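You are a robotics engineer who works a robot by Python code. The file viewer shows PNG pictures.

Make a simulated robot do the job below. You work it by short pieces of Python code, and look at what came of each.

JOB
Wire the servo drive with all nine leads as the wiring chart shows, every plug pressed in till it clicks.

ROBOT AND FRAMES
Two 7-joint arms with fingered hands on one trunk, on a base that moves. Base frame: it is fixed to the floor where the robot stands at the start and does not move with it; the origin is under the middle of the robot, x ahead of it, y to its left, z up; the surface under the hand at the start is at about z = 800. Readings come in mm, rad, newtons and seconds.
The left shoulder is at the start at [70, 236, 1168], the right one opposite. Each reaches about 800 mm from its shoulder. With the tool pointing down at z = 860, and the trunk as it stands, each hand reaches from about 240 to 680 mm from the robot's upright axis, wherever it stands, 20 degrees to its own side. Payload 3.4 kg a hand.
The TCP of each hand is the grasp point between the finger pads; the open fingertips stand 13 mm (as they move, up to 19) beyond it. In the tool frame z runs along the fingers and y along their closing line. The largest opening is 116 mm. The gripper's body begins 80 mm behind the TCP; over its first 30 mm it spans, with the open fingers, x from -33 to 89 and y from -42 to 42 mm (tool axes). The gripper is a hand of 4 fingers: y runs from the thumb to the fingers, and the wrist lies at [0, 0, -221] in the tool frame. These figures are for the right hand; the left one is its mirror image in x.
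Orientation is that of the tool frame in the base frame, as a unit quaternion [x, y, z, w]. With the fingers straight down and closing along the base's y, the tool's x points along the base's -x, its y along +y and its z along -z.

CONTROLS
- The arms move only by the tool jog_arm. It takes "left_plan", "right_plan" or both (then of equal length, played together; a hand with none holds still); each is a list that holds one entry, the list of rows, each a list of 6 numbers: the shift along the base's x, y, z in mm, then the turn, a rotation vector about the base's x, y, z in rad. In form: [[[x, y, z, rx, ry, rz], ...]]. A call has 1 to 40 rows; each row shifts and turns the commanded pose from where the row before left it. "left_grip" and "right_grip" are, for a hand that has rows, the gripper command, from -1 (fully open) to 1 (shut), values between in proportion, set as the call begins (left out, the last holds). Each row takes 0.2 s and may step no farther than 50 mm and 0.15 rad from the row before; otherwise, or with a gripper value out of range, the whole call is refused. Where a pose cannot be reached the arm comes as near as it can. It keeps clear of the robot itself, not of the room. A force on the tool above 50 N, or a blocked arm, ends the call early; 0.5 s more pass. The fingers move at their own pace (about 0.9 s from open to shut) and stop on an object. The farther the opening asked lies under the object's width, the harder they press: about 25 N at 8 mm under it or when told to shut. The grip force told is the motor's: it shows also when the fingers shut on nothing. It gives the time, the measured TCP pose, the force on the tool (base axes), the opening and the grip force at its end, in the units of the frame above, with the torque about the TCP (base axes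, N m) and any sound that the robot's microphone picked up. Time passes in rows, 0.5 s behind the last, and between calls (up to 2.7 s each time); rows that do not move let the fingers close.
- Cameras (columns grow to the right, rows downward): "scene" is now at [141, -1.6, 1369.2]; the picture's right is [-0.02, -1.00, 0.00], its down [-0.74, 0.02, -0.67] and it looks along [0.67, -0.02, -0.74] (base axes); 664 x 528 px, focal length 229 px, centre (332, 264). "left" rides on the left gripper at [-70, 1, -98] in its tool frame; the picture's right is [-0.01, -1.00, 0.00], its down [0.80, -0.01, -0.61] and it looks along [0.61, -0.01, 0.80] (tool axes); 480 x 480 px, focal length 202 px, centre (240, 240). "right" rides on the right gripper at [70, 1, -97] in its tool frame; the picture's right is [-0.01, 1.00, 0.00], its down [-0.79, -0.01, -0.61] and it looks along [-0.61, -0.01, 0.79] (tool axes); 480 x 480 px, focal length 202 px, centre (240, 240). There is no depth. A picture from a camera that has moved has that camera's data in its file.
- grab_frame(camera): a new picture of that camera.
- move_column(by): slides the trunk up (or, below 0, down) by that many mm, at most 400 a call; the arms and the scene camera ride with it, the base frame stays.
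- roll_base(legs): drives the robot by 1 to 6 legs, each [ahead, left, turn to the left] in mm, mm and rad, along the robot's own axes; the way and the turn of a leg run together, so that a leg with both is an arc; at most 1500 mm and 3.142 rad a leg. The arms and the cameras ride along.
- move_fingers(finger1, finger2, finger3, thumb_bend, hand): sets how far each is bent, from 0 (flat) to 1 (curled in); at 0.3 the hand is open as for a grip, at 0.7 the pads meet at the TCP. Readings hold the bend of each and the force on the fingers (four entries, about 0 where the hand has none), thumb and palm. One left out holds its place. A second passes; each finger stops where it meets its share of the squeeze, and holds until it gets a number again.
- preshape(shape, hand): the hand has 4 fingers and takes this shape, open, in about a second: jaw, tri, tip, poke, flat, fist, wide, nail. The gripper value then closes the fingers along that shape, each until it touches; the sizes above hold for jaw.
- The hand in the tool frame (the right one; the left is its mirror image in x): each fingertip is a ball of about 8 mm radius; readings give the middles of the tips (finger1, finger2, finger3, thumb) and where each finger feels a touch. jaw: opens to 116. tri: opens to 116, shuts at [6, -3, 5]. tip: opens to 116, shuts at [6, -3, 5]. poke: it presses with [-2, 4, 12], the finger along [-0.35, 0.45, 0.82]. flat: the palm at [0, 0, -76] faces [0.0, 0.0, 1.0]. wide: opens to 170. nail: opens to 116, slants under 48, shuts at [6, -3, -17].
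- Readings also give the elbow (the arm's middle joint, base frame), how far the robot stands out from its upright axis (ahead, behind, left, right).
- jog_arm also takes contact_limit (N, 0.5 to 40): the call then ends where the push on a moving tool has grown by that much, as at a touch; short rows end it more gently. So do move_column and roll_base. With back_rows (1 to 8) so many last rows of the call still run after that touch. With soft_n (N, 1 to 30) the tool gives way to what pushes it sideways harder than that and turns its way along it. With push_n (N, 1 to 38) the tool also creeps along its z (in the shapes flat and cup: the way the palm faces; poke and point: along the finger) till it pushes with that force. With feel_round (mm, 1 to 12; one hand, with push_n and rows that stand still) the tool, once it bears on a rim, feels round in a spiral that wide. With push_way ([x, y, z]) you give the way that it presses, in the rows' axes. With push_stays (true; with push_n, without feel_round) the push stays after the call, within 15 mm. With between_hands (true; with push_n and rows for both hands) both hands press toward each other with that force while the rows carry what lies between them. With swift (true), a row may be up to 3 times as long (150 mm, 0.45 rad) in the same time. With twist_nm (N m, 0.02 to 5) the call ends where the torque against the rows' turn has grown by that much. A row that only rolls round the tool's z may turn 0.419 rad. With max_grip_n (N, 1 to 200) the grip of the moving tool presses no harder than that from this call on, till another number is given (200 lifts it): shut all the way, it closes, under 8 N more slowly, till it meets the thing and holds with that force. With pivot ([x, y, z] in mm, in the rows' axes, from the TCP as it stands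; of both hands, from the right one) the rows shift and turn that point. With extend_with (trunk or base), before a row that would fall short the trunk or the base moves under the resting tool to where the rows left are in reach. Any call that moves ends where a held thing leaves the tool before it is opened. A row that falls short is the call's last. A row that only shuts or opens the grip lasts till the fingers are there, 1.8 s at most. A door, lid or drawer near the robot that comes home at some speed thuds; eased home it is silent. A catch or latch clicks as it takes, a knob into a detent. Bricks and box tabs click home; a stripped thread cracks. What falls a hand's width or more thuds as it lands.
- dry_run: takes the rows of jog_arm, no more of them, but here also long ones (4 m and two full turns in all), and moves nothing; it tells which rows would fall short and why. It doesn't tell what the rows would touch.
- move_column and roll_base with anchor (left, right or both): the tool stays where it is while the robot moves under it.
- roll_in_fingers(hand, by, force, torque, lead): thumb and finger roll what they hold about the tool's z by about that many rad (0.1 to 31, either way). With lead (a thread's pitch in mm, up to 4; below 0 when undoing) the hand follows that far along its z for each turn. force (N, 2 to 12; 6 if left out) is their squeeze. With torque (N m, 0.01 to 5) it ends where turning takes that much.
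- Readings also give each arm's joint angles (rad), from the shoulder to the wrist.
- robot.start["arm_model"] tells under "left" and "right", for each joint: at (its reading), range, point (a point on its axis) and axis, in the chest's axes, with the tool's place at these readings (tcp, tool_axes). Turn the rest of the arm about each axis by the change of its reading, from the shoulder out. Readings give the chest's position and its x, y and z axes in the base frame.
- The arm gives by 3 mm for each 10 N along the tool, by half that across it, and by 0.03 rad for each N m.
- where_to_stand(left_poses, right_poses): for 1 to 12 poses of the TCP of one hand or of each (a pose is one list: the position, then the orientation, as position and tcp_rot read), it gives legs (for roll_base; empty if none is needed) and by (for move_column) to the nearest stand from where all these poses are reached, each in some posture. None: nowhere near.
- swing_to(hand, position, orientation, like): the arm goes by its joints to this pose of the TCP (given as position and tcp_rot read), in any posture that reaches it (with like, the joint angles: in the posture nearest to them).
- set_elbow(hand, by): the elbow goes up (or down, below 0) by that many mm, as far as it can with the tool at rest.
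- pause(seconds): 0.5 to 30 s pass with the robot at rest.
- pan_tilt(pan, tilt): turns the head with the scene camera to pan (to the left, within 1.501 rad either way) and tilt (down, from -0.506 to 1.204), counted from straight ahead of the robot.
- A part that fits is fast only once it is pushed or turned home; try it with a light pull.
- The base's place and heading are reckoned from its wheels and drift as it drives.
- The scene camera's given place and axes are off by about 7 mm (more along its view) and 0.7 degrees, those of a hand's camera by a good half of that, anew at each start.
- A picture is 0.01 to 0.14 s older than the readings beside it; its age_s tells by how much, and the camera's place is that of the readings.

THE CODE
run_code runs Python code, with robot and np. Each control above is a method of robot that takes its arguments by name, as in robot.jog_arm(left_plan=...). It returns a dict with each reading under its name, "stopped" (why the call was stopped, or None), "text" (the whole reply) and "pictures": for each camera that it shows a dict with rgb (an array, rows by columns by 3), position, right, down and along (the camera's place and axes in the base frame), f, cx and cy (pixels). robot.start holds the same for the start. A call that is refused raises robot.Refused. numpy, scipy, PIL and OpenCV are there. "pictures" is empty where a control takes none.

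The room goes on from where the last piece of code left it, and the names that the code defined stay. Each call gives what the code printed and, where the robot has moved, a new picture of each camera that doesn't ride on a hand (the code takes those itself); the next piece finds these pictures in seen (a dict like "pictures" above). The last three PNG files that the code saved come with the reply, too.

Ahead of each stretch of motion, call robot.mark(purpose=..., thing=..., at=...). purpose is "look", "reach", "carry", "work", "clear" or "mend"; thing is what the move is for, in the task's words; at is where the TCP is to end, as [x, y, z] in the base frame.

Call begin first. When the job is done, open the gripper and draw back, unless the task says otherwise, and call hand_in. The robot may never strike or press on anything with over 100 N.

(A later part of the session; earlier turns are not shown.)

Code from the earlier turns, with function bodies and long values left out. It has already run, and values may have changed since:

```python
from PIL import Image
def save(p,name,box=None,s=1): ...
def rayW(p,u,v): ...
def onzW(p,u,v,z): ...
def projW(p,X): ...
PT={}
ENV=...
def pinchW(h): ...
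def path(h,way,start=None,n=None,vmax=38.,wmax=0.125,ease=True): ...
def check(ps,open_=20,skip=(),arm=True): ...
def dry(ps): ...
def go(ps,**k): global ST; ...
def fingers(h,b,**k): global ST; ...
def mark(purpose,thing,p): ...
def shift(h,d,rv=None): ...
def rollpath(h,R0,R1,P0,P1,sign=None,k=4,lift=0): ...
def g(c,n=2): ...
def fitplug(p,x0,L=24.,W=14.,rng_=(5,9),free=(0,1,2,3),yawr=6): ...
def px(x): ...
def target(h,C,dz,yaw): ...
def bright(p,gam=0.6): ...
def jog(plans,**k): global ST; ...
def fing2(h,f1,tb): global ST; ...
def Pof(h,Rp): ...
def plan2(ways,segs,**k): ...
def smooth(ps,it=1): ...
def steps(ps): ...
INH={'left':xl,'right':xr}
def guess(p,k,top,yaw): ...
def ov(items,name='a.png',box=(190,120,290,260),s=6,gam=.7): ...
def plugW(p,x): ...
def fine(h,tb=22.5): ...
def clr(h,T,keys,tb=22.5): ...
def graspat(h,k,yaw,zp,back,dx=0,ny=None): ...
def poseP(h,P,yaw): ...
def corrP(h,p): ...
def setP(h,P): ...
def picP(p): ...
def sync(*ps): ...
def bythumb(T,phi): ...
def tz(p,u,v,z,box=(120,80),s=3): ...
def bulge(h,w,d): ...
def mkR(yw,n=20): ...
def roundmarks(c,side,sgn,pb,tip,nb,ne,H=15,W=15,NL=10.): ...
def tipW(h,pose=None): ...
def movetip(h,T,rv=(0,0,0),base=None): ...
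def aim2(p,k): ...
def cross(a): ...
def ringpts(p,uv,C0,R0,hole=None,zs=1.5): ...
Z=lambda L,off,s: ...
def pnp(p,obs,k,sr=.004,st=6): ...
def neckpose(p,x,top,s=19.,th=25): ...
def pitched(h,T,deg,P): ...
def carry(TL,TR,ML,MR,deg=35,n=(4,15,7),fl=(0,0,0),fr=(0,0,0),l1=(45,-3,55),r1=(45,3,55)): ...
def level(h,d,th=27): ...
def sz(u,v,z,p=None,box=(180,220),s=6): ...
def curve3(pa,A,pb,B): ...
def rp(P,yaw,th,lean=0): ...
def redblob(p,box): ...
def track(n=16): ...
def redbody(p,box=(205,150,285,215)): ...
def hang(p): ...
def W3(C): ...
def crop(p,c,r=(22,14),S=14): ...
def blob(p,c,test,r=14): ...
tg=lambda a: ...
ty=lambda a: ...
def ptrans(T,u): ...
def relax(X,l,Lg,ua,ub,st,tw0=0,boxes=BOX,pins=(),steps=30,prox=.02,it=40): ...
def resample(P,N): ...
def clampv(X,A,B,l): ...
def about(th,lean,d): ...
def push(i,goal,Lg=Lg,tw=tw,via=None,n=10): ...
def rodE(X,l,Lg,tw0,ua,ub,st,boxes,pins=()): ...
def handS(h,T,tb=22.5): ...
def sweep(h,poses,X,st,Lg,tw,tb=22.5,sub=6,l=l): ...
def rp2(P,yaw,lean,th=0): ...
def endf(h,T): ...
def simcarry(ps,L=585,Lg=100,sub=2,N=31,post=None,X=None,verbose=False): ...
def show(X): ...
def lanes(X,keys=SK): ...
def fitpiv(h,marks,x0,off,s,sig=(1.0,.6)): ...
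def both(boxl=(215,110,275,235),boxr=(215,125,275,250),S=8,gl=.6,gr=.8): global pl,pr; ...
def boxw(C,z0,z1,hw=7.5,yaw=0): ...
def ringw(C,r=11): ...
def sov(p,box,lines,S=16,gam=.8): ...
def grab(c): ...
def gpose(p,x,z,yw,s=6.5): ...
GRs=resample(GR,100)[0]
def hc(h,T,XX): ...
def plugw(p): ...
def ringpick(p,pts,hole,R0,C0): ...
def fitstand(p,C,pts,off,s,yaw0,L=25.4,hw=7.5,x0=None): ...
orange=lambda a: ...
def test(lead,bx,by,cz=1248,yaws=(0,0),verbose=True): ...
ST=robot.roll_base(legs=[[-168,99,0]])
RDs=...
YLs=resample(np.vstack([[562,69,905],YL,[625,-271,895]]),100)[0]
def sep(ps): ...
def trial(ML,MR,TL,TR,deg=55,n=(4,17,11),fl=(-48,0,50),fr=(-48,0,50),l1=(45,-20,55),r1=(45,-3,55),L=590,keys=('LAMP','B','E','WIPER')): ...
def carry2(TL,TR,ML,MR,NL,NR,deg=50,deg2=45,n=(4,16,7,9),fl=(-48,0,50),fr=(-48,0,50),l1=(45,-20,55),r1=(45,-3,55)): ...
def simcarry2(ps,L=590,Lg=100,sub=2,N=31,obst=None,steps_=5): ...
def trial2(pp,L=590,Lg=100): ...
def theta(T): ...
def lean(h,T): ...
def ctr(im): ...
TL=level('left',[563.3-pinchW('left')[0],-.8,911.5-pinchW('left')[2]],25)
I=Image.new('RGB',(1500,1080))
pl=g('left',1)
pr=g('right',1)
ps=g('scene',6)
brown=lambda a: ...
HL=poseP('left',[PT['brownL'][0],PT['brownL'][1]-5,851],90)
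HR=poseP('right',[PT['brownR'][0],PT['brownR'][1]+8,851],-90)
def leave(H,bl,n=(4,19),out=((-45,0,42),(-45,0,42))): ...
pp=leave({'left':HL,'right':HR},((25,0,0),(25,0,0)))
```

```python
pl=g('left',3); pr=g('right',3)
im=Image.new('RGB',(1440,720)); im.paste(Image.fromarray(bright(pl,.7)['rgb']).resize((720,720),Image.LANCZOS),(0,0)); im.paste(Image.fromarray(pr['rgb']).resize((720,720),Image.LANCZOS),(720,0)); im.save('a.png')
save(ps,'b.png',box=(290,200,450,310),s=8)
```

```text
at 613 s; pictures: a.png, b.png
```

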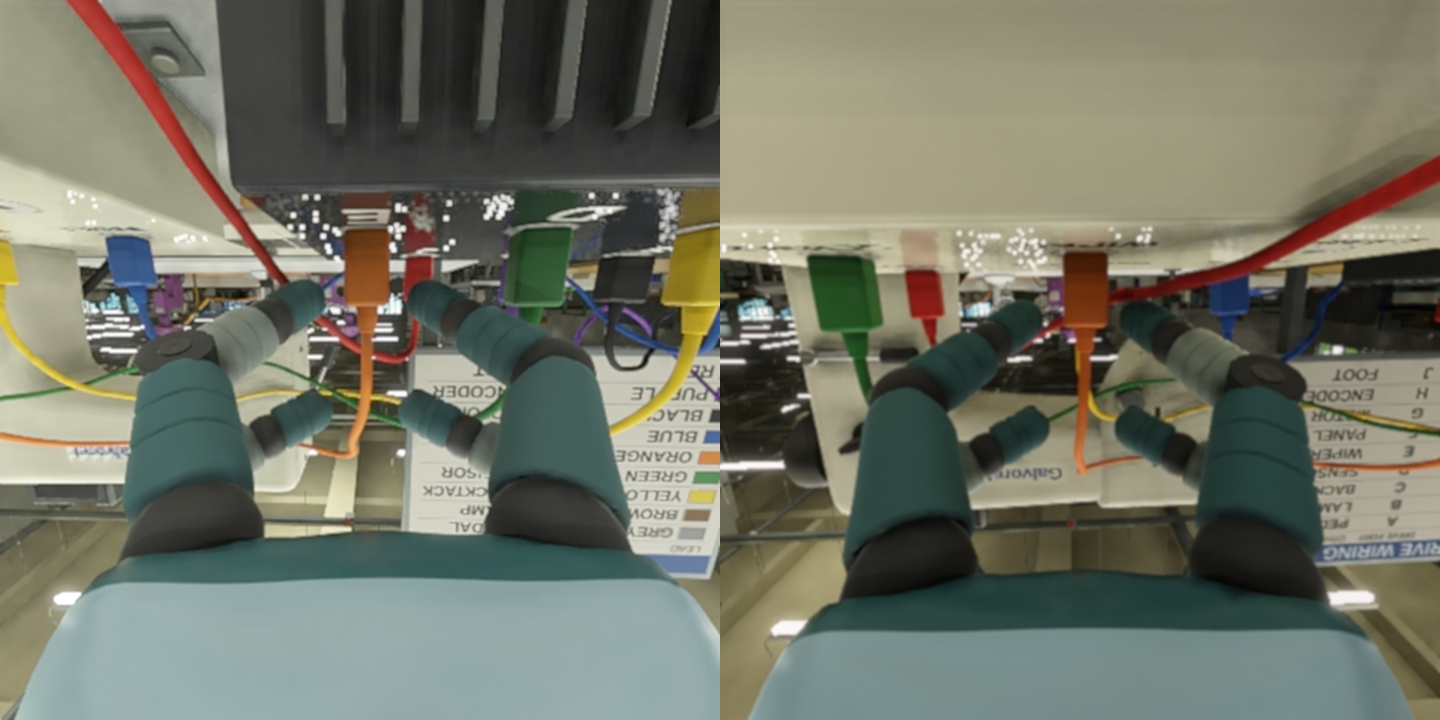

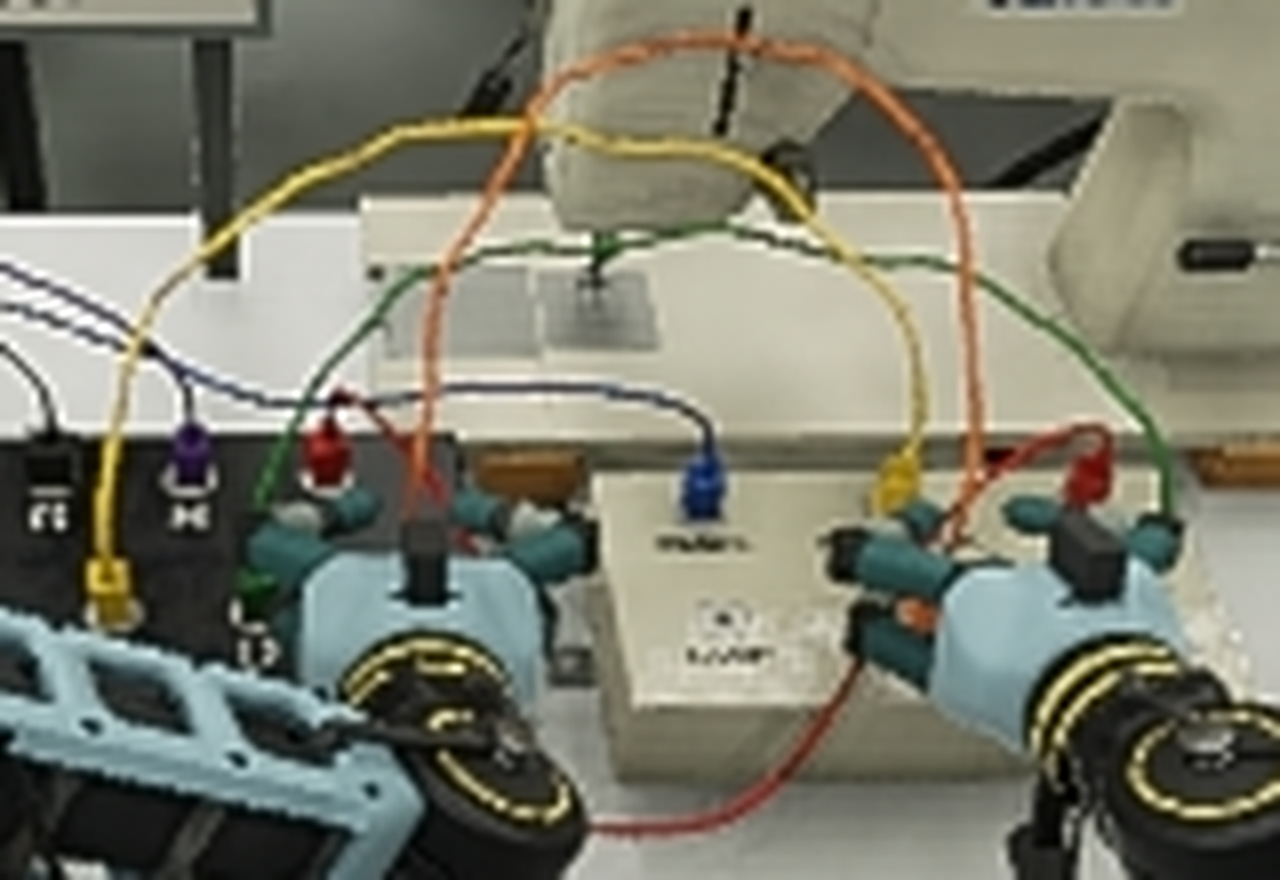

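```python
mark('reach','brown lead',Pof('left',HL)); go(pp)
pl=g('left',1); pl=g('left',5); pr=g('right',5); sync(pl,pr)
im=Image.new('RGB',(1440,960)); im.paste(Image.fromarray(bright(pl,.8)['rgb']).crop((180,90,300,250)).resize((720,960),Image.BICUBIC),(0,0)); im.paste(Image.fromarray(pr['rgb']).crop((180,90,300,250)).resize((720,960),Image.BICUBIC),(720,0)); im.save('a.png')
print(picP(pl),picP(pr)); ps=g('scene',6); save(ps,'b.png',box=(250,190,470,330),s=6)
```

```text
left pinch [234.3 237.6 851.7] err [-0.6  0.5  0.8] [-0.2 -0.4 -0.1] F [ 0.2 -0.4  1.5] q [1.46, 0.66, -2.25, 2.26, 1.05, -1.51, -1.39]
right pinch [ 238.5 -354.8  851.8] err [0.9 1.2 0.9] [0.2 0.1 0.2] F [ 0.4  0.3 -0.9] q [1.37, 1.22, -2.19, 2.32, 0.79, -1.49, -1.8]
[235.3 238.4 851.9] [ 238.7 -354.8  851.8]
at 618 s; pictures: scene, a.png, b.png
```

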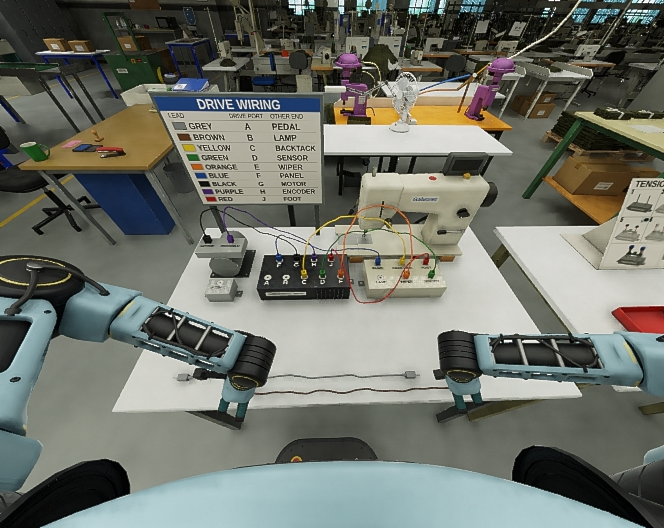

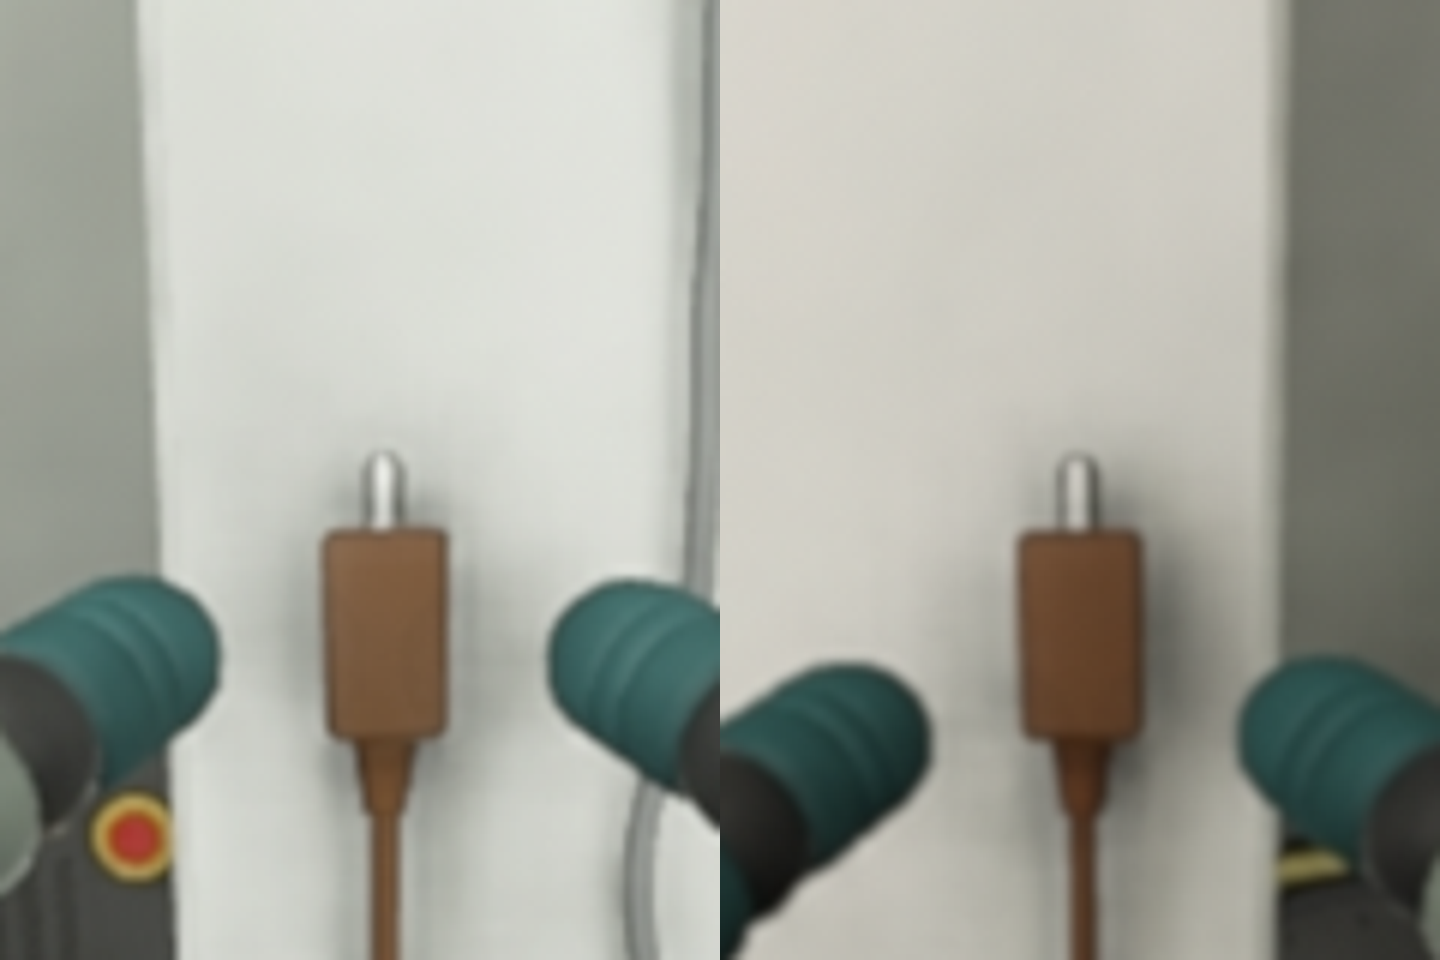

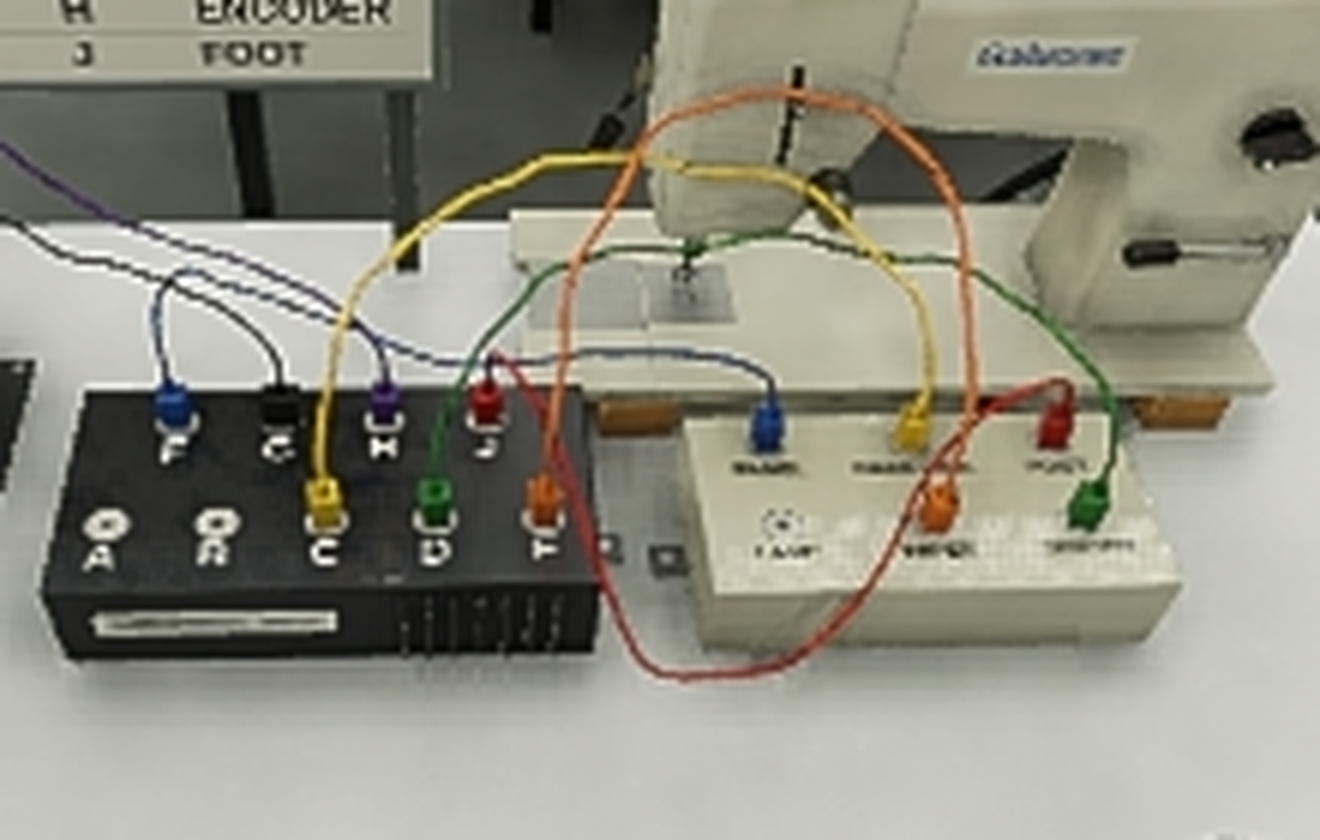

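```python
X={}
for p,k,yw in ((pl,'brownL',90),(pr,'brownR',-90)):
    h=p['cam']; x=fitplug(p,guess(p,k,815.5,yw),L=25.4,W=15); X[h]=x; print(h,px(x),plugW(p,x))
CL_,yl=plugW(pl,X['left']); CR_,yr=plugW(pr,X['right'])
GL=gpose(pl,X['left'],CL_[2]-4.6,yl,s=6.7); GR=gpose(pr,X['right'],CR_[2]-4.6,yr,s=7.0)
print(Pof('left',GL),Pof('right',GR),pinchW('left'),pinchW('right'))
pp={h:path(h,[(T[0],T[1]+[0,0,16]),T],n=5) for h,T in (('left',GL),('right',GR))}
check(pp,open_=30)
if min(Pof('left',GL)[2],Pof('right',GR)[2])>810.2:
    mark('reach','brown lead',Pof('left',GL)); go(pp)
    pl=g('left',1); pl=g('left',5); pr=g('right',5); sync(pl,pr)
    for p in (pl,pr):
        h=p['cam']; x=fitplug(p,np.array([6.5,0,4.5,0,0]),L=25.4,W=15,rng_=(4,4)); X[h]=x; print(h,px(x),plugW(p,x),picP(p),ST[h+'_finger forces'])
    ov([(pl,X['left'],(25.4,15,15),10),(pr,X['right'],(25.4,15,15),10)],box=(200,135,280,245),s=8,gam=1)
```

```text
left [s 1.9 lat 0.5 top -34.4 yaw -1.2 pitch 0.0] (array([236.2, 240.2, 817.5]), np.float64(91.2381746672379))
right [s 9.4 lat 0.1 top -35.5 yaw -0.5 pitch 0.0] (array([ 238.5, -364.1,  816.3]), np.float64(-89.3652803997101))
[236.  233.2 812.8] [ 238.4 -357.1  811.7] [235.  238.2 851.8] [ 238.6 -354.8  851.8]
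left 5 rows; clearance (4.8, 'table', 'tip', 4) margin 0.28 err 0.0 [1.14, 0.71, -2.04, 2.11, 0.89, -1.6, -1.49]
right 5 rows; clearance (3.7, 'table', 'tip', 4) margin 0.21 err 0.0 [0.92, 1.19, -1.82, 2.19, 0.66, -1.5, -1.87]
left pinch [235.8 232.3 813. ] err [-0.2 -0.9  0.1] [0.4 0.3 0.4] F [ 0.9 -0.3 -0.1] q [1.37, 0.6, -2.26, 2.13, 1.03, -1.47, -1.38]
right pinch [ 238.3 -356.2  811.1] err [-0.1  0.9 -0.7] [-0.   0.2  0. ] F [0.2 0.1 0.1] q [1.25, 1.15, -2.16, 2.22, 0.73, -1.43, -1.78]
left [s 6.6 lat -0.3 top 3.6 yaw 1.7 pitch 0.0] (array([234.9, 238.9, 815.8]), np.float64(89.77393682423377)) [235.4 232.4 812.2] [0.0, 0.0, 0.1, 0.0, 0.0, 0.0]
right [s 8.0 lat -0.4 top 5.0 yaw -0.1 pitch 0.0] (array([ 238.4, -364.6,  816.5]), np.float64(-89.26543972039053)) [ 237.9 -356.7  811.5] [0.1, 0.0, 0.1, 0.0, 0.4, 0.0]
at 620 s; pictures: scene, a.png
```

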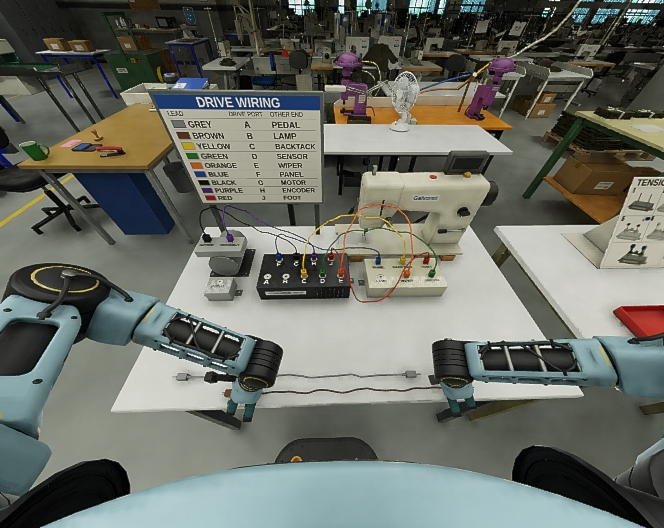

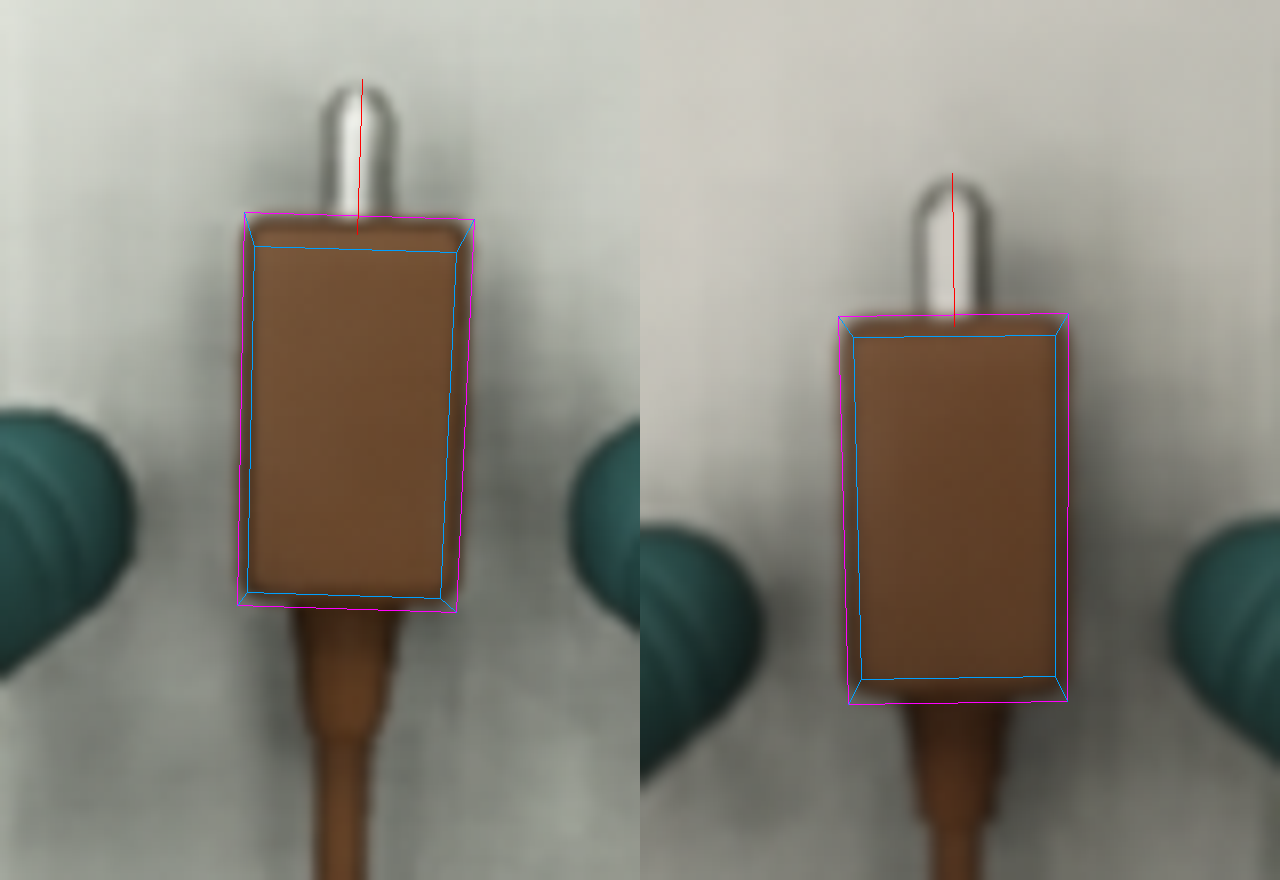

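```python
jog({'left':[[0,0,-.5]],'right':[[0,-1,1.0]]})
pl0=g('left',3); pr0=g('right',3)
for p in (pl0,pr0):
    h=p['cam']; x=fitplug(p,np.array([6.5,0,4.5,0,0]),L=25.4,W=15,rng_=(3,3)); X[h]=x; print(h,px(x),picP(p))
if ST['left_finger forces'][4]<.3 and ST['right_finger forces'][4]<.3 and ST['left_finger forces'][0]<.3:
    fing2('left',0.685,0.675); fing2('right',0.685,0.675)
    both(boxl=(200,135,280,245),boxr=(200,135,280,245),S=8,gl=.8,gr=.8)
```

```text
left pinch [235.6 231.9 812.7] F [-0.1 -0.  -0.6] mean [0. 0. 0.] M [0.0, -0.01, -0.03] fing 0.0 0.1
right pinch [ 238.7 -358.1  811. ] F [0.1 0.6 0.3] mean [0. 0. 0.] M [-0.02, 0.01, 0.0] fing 0.1 0.1
left [s 7.0 lat -0.1 top 4.1 yaw 0.7 pitch 0.0] [235.2 231.9 811.9]
right [s 6.5 lat 0.3 top 4.9 yaw 0.4 pitch 0.0] [ 240.2 -359.   810.8]
left bend [0.66, 0.66, 0.66, 0.67] forces [7.7, 0.0, 0.0, 0.1, 7.7, 0.0] tips [-19.6, 13.0, 6.3] [-19.1, -14.7, 5.9] F [-0.1 -0.2  0.7]
right bend [0.66, 0.66, 0.66, 0.67] forces [8.2, 0.1, 0.0, 0.0, 8.0, 0.1] tips [18.6, 13.0, 5.5] [18.6, -14.4, 5.3] F [-0.2 -0.   0.2]
left pinch [236.  232.4 811.8] tip [234.1 262.  812.3]
right pinch [ 239.7 -359.1  811.2] tip [ 243.4 -385.3  809.8]
at 623 s; pictures: scene, a.png
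```

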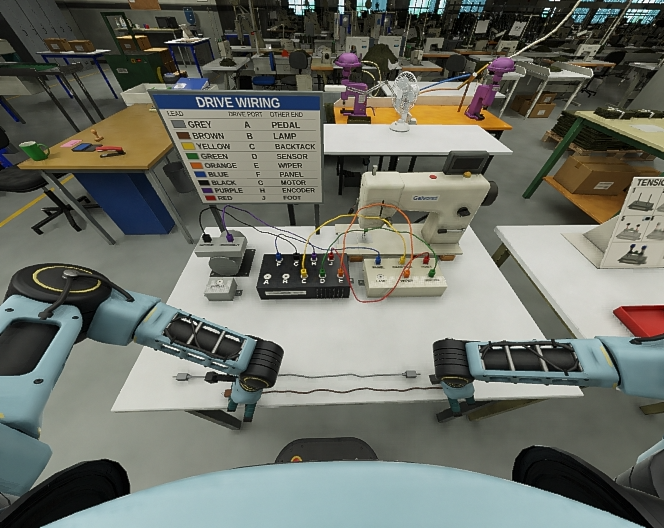

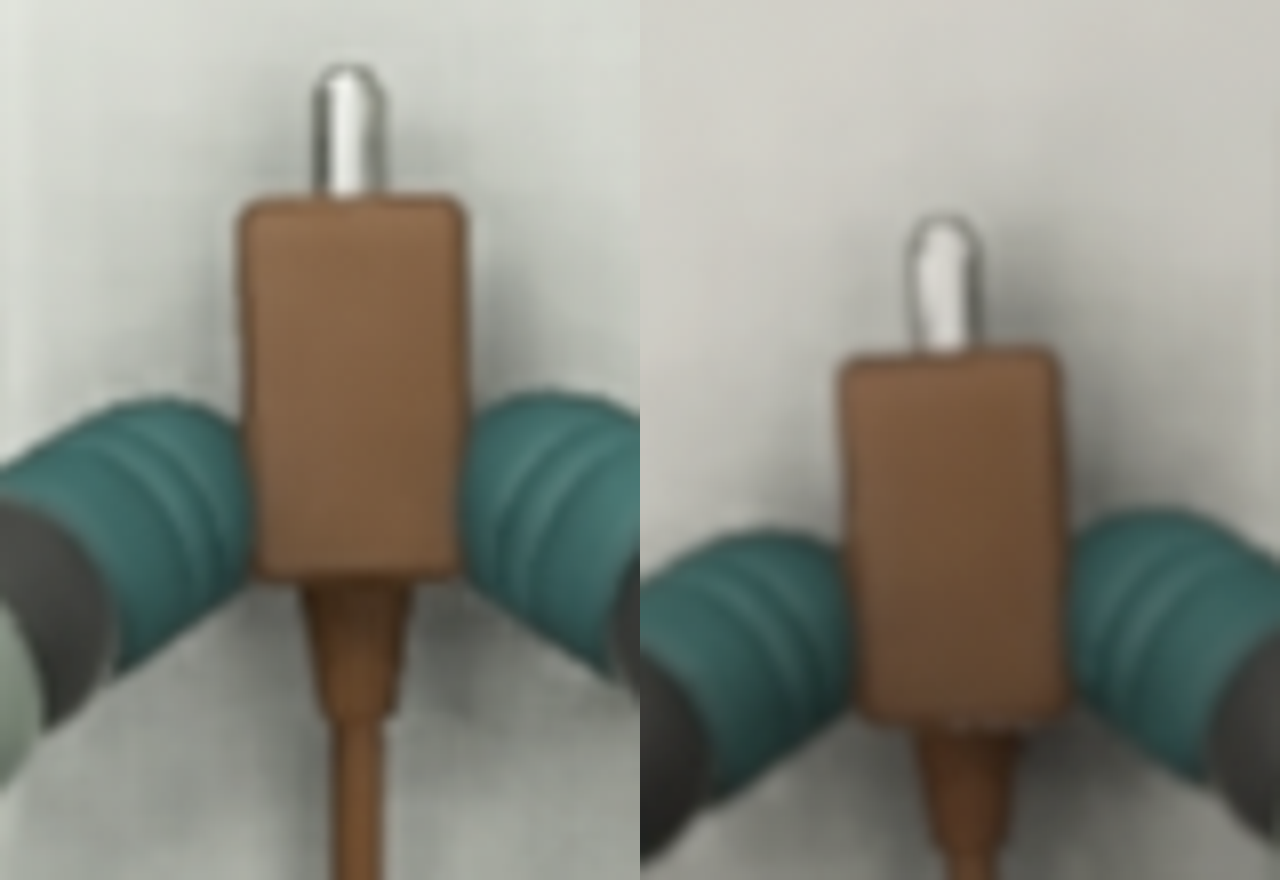

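```python
G0={h:np.r_[X[h],0.] for h in X}
INH['left']=fitpiv('left',roundmarks([(238,198),(468,194),(464,580),(248,582)],None,1,349,(348,62),356,358),G0['left'],(200,135),8)
INH['right']=fitpiv('right',roundmarks([(198,356),(422,346),(436,722),(216,728)],None,1,309,(304,212),329,333),G0['right'],(200,135),8)
G0={h:INH[h].copy() for h in INH}; sync(pl,pr)
prof=lambda x: np.interp(x,[562,568,588,622,668,722,730],[900,935,970,1000,1026,1046,1047])
OR=[]
for u,v in Z([(548,460),(562,350),(575,265),(610,195),(660,122),(740,98),(800,92),(880,110),(940,175),(965,250),(972,340),(965,430),(948,470)],(250,190),6):
    o,d=rayW(ps,u,v); Xs=o+d*np.arange(500,1000,.5)[:,None]; Xs=Xs[(Xs[:,0]>562)&(Xs[:,0]<728)]; OR.append(Xs[np.abs(Xs[:,2]-prof(Xs[:,0])).argmin()])
OR=np.array(OR); print(OR.round()); ORs=resample(np.vstack([[562.5,-51,903],OR,[564.5,-271.4,893]]),100); print(ORs[1]); ORs=ORs[0]
OB=np.vstack([resample(GRs,70)[0][3:-8],resample(YLs,70)[0][3:-10],resample(ORs,70)[0][3:-3]])
TL=target('left',PT['B']+[.7,-.5,0],30,3); TR=target('right',PT['LAMP']+[1,-1.3,0],30,0)
pp=carry2(TL,TR,[575,215,1105],[575,-300,1100],[612,150,1130],[612,-200,1125],deg=45,deg2=40,n=(4,17,5,12),fl=(-25,0,45),fr=(-25,0,45),l1=(50,-3,55),r1=(50,8,55))
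Xh=trial2(pp); print([min(hc(h,T,ORs) for T in pp[h]) for h in pp]); r=dry(pp)
```

```text
left [s 8.2 lat -0.2 top 3.2 yaw -0.9 pitch 2.6] roll 0.2 res [-0.1, -0.5, -0.2, -0.5, 0.4, 0.4, -0.1, 0.6, 0.1, 0.0, 0.1, 0.3, -0.1, 0.0, -0.2, 0.0]
right [s 6.1 lat -0.2 top 4.1 yaw -2.0 pitch 2.7] roll 0.5 res [-0.2, -0.5, 0.0, -0.6, -0.1, 0.2, 0.2, 0.7, 0.1, 0.0, 0.1, 0.2, -0.1, 0.0, -0.1, 0.0]
[[ 565.  -51.  917.]
 [ 591.  -57.  973.]
 [ 624.  -64. 1001.]
 [ 657.  -83. 1020.]
 [ 697. -111. 1037.]
 [ 711. -155. 1042.]
 [ 715. -188. 1043.]
 [ 704. -230. 1039.]
 [ 667. -257. 1025.]
 [ 631. -266. 1005.]
 [ 594. -269.  976.]
 [ 568. -270.  935.]
 [ 563. -267.  908.]]
570.5371520773215
left 40 rows; clearance (8.6, 'table', 'tip', 0) margin 0.36 err 0.0 [1.11, 0.66, -1.68, 1.78, -0.04, -1.18, 0.11]
right 40 rows; clearance (7.9, 'table', 'tip', 0) margin 0.27 err 0.0 [1.01, 0.84, -1.59, 1.8, -0.11, -0.96, 0.1]
left 40 max step 26.8 turn 0.099
right 40 max step 26.7 turn 0.103
span [579, 578, 576, 572, 569, 565, 561, 557, 553, 550, 546, 543, 540, 537, 534, 531, 528, 526, 523, 520, 518, 507, 482, 449, 416, 383, 357, 343, 336, 330, 325, 321, 318, 317, 317, 317, 317, 317, 317, 317]
left to red,green,yellow [116, 77, 33]
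right to red,green,yellow [37, 98, 87]
16 mid [468. -50. 990.] minz 990 [76, 125, 117]
18 mid [ 509.  -48. 1013.] minz 1013 [74, 104, 100]
20 mid [ 550.  -46. 1032.] minz 1032 [79, 92, 89]
22 mid [ 578.  -42. 1030.] minz 1030 [72, 76, 75]
24 mid [ 606.  -38. 1007.] minz 1007 [50, 44, 46]
26 mid [ 620.  -33. 1003.] minz 1003 [49, 37, 28]
28 mid [653. -19. 992.] minz 992 [56, 30, 6]
30 mid [718. -14. 992.] minz 992 [102, 59, 8]
32 mid [746. -19. 983.] minz 981 [121, 65, 17]
34 mid [750. -26. 994.] minz 983 [120, 73, 25]
36 mid [ 744.  -33. 1009.] minz 944 [85, 77, 30]
38 mid [ 727.  -37. 1022.] minz 909 [55, 77, 31]
held [[581, 124, 970], [650, 94, 997], [707, 37, 1004], [723, -38, 1024], [690, -109, 1041], [631, -158, 1017], [577, -183, 963]]
[119, 36]
every row is in reach
left fingertips at the last pose, as now bent (base frame): [[822.0, 160.0, 919.0], [818.0, 151.0, 963.0], [823.0, 193.0, 964.0], [825.0, 187.0, 920.0]]
right fingertips at the last pose, as now bent (base frame): [[775.0, -126.0, 907.0], [772.0, -119.0, 952.0], [765.0, -161.0, 950.0], [769.0, -153.0, 908.0]]
at 623 s; pictures: scene
```

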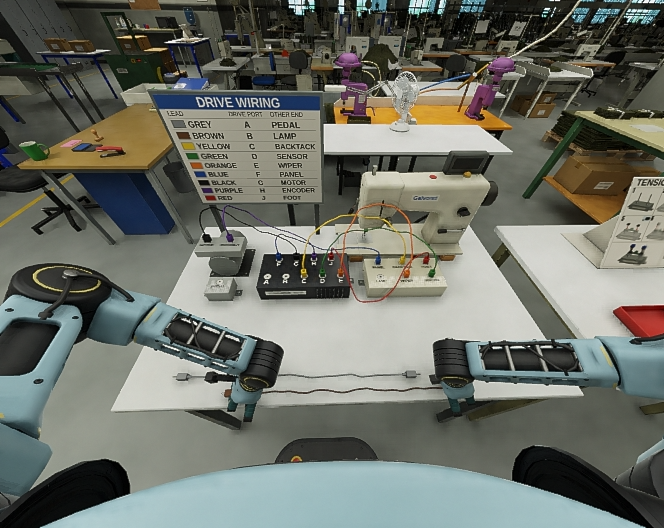

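```python
for h in ('left','right'): print(h,pinchW(h),ST[h+'_finger forces'])
pp=carry2(TL,TR,[575,215,1105],[575,-300,1100],[612,150,1130],[612,-200,1125],deg=45,deg2=40,n=(4,17,5,12),fl=(-20,0,45),fr=(-20,0,45),l1=(28,-2,68),r1=(28,3,68))
check(pp,open_=14); steps(pp)
print('span',[round(np.linalg.norm(endf('left',a)[0]-endf('right',b)[0])) for a,b in zip(pp['left'],pp['right'])])
Xh,hist=simcarry2(pp,L=590,obst=OB)
for i in list(range(0,10))+list(range(20,40,3)):
    XX=resample(hist[i],100)[0]; print(i,'mid',XX[50].round(),'minz %.0f'%XX[:,2].min())
print(show(Xh)); r=dry(pp)
both(boxl=(200,135,280,245),boxr=(200,135,280,245),S=6,gl=.8,gr=.8)
```

```text
left [235.9 232.4 812. ] [7.7, 0.0, 0.0, 0.0, 7.9, 0.0]
right [ 239.3 -358.9  811.3] [8.2, 0.1, 0.0, 0.0, 8.0, 0.1]
left 40 rows; clearance (8.6, 'table', 'tip', 0) margin 0.30 err 0.0 [1.11, 0.66, -1.68, 1.78, -0.04, -1.18, 0.11]
right 40 rows; clearance (7.9, 'table', 'tip', 0) margin 0.21 err 0.0 [1.01, 0.84, -1.59, 1.8, -0.11, -0.96, 0.1]
left 40 max step 27.4 turn 0.099
right 40 max step 27.3 turn 0.103
span [579, 579, 578, 577, 574, 570, 566, 562, 558, 554, 550, 547, 543, 540, 536, 533, 530, 527, 524, 521, 518, 508, 482, 449, 416, 383, 357, 343, 336, 330, 325, 321, 318, 317, 317, 317, 317, 317, 317, 317]
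0 mid [238. -65. 802.] minz 802
1 mid [238. -66. 802.] minz 802
2 mid [236. -65. 802.] minz 802
3 mid [241. -65. 803.] minz 803
4 mid [251. -65. 817.] minz 817
5 mid [262. -64. 832.] minz 832
6 mid [275. -62. 849.] minz 849
7 mid [290. -61. 866.] minz 866
8 mid [307. -60. 883.] minz 883
9 mid [324. -59. 900.] minz 900
20 mid [ 546.  -46. 1035.] minz 1035
23 mid [ 588.  -40. 1020.] minz 1020
26 mid [ 619.  -32. 1001.] minz 1001
29 mid [676. -17. 998.] minz 998
32 mid [746. -20. 983.] minz 981
35 mid [ 748.  -31. 1002.] minz 964
38 mid [ 727.  -37. 1022.] minz 909
[[581, 124, 970], [650, 94, 997], [707, 37, 1004], [723, -38, 1024], [690, -109, 1041], [631, -158, 1017], [577, -183, 963]]
every row is in reach
left fingertips at the last pose, as now bent (base frame): [[822.0, 160.0, 919.0], [818.0, 151.0, 963.0], [823.0, 193.0, 964.0], [826.0, 186.0, 920.0]]
right fingertips at the last pose, as now bent (base frame): [[775.0, -126.0, 907.0], [773.0, -119.0, 953.0], [766.0, -161.0, 951.0], [769.0, -153.0, 908.0]]
left pinch [236.  232.4 811.8] tip [234.6 263.  806.8]
right pinch [ 239.7 -359.1  811.2] tip [ 240.9 -387.5  806.7]
at 623 s; pictures: scene, a.png
```

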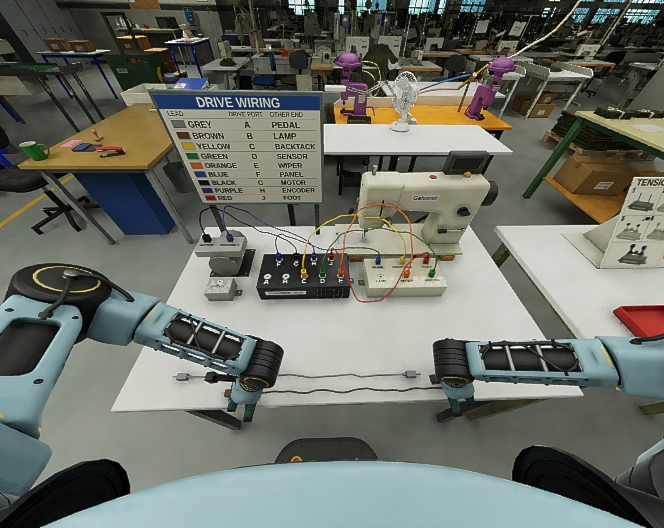

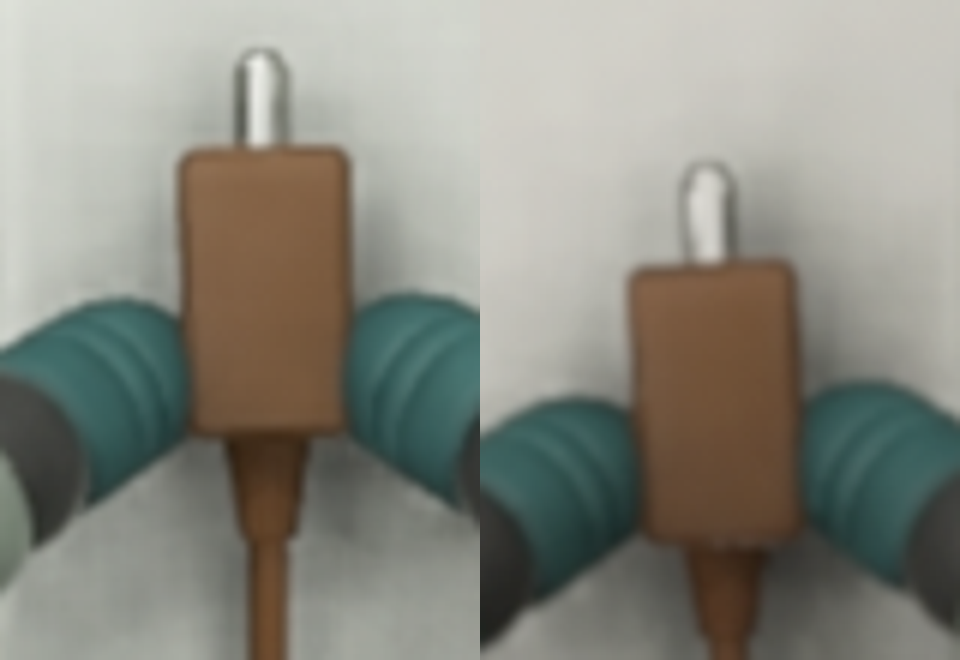

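```python
mark('carry','brown lead to B and LAMP',Pof('left',TL)); go(pp)
for h in ('left','right'): print(ST[h+'_finger forces'],ST[h+'_bend'],ST[h+'_fingertips'][0],ST[h+'_fingertips'][3])
both(boxl=(200,125,280,245),boxr=(200,125,280,245),S=8,gl=.6,gr=.7)
ps=g('scene',4); save(ps,'b.png',box=(230,170,470,340),s=5.5)
im=Image.new('RGB',(1440,720)); im.paste(Image.fromarray(bright(pl,.7)['rgb']).resize((720,720),Image.LANCZOS),(0,0)); im.paste(Image.fromarray(pr['rgb']).resize((720,720),Image.LANCZOS),(720,0)); im.save('c.png')
```

```text
left pinch [556.3 128.4 920.5] err [-1.8 -0.8  0.4] [ 0.3 -0.   0.2] F [ 0.3 -0.2 -0.2] q [1.41, 0.58, -2.04, 1.8, 0.07, -1.2, 0.37]
right pinch [ 561.3 -187.4  907.1] err [-0.3  0.2 -0.6] [-0.1  0.3 -0.2] F [ 0.3  0.1 -0.4] q [1.18, 0.84, -1.8, 1.82, -0.09, -0.99, 0.24]
[4.8, 0.0, 0.0, 0.0, 4.9, 0.0] [0.66, 0.66, 0.66, 0.68] [-19.6, 13.0, 6.3] [-19.0, -11.4, 4.7]
[7.8, 0.1, 0.0, 0.0, 7.9, 0.1] [0.66, 0.66, 0.66, 0.66] [19.1, 14.0, 6.4] [18.4, -13.1, 5.7]
left pinch [558.6 127.7 920.6] tip [562.6 128.  889.9]
right pinch [ 562.2 -188.1  908.7] tip [ 565.1 -188.1  880.1]
at 632 s; pictures: scene, a.png, b.png, c.png
```

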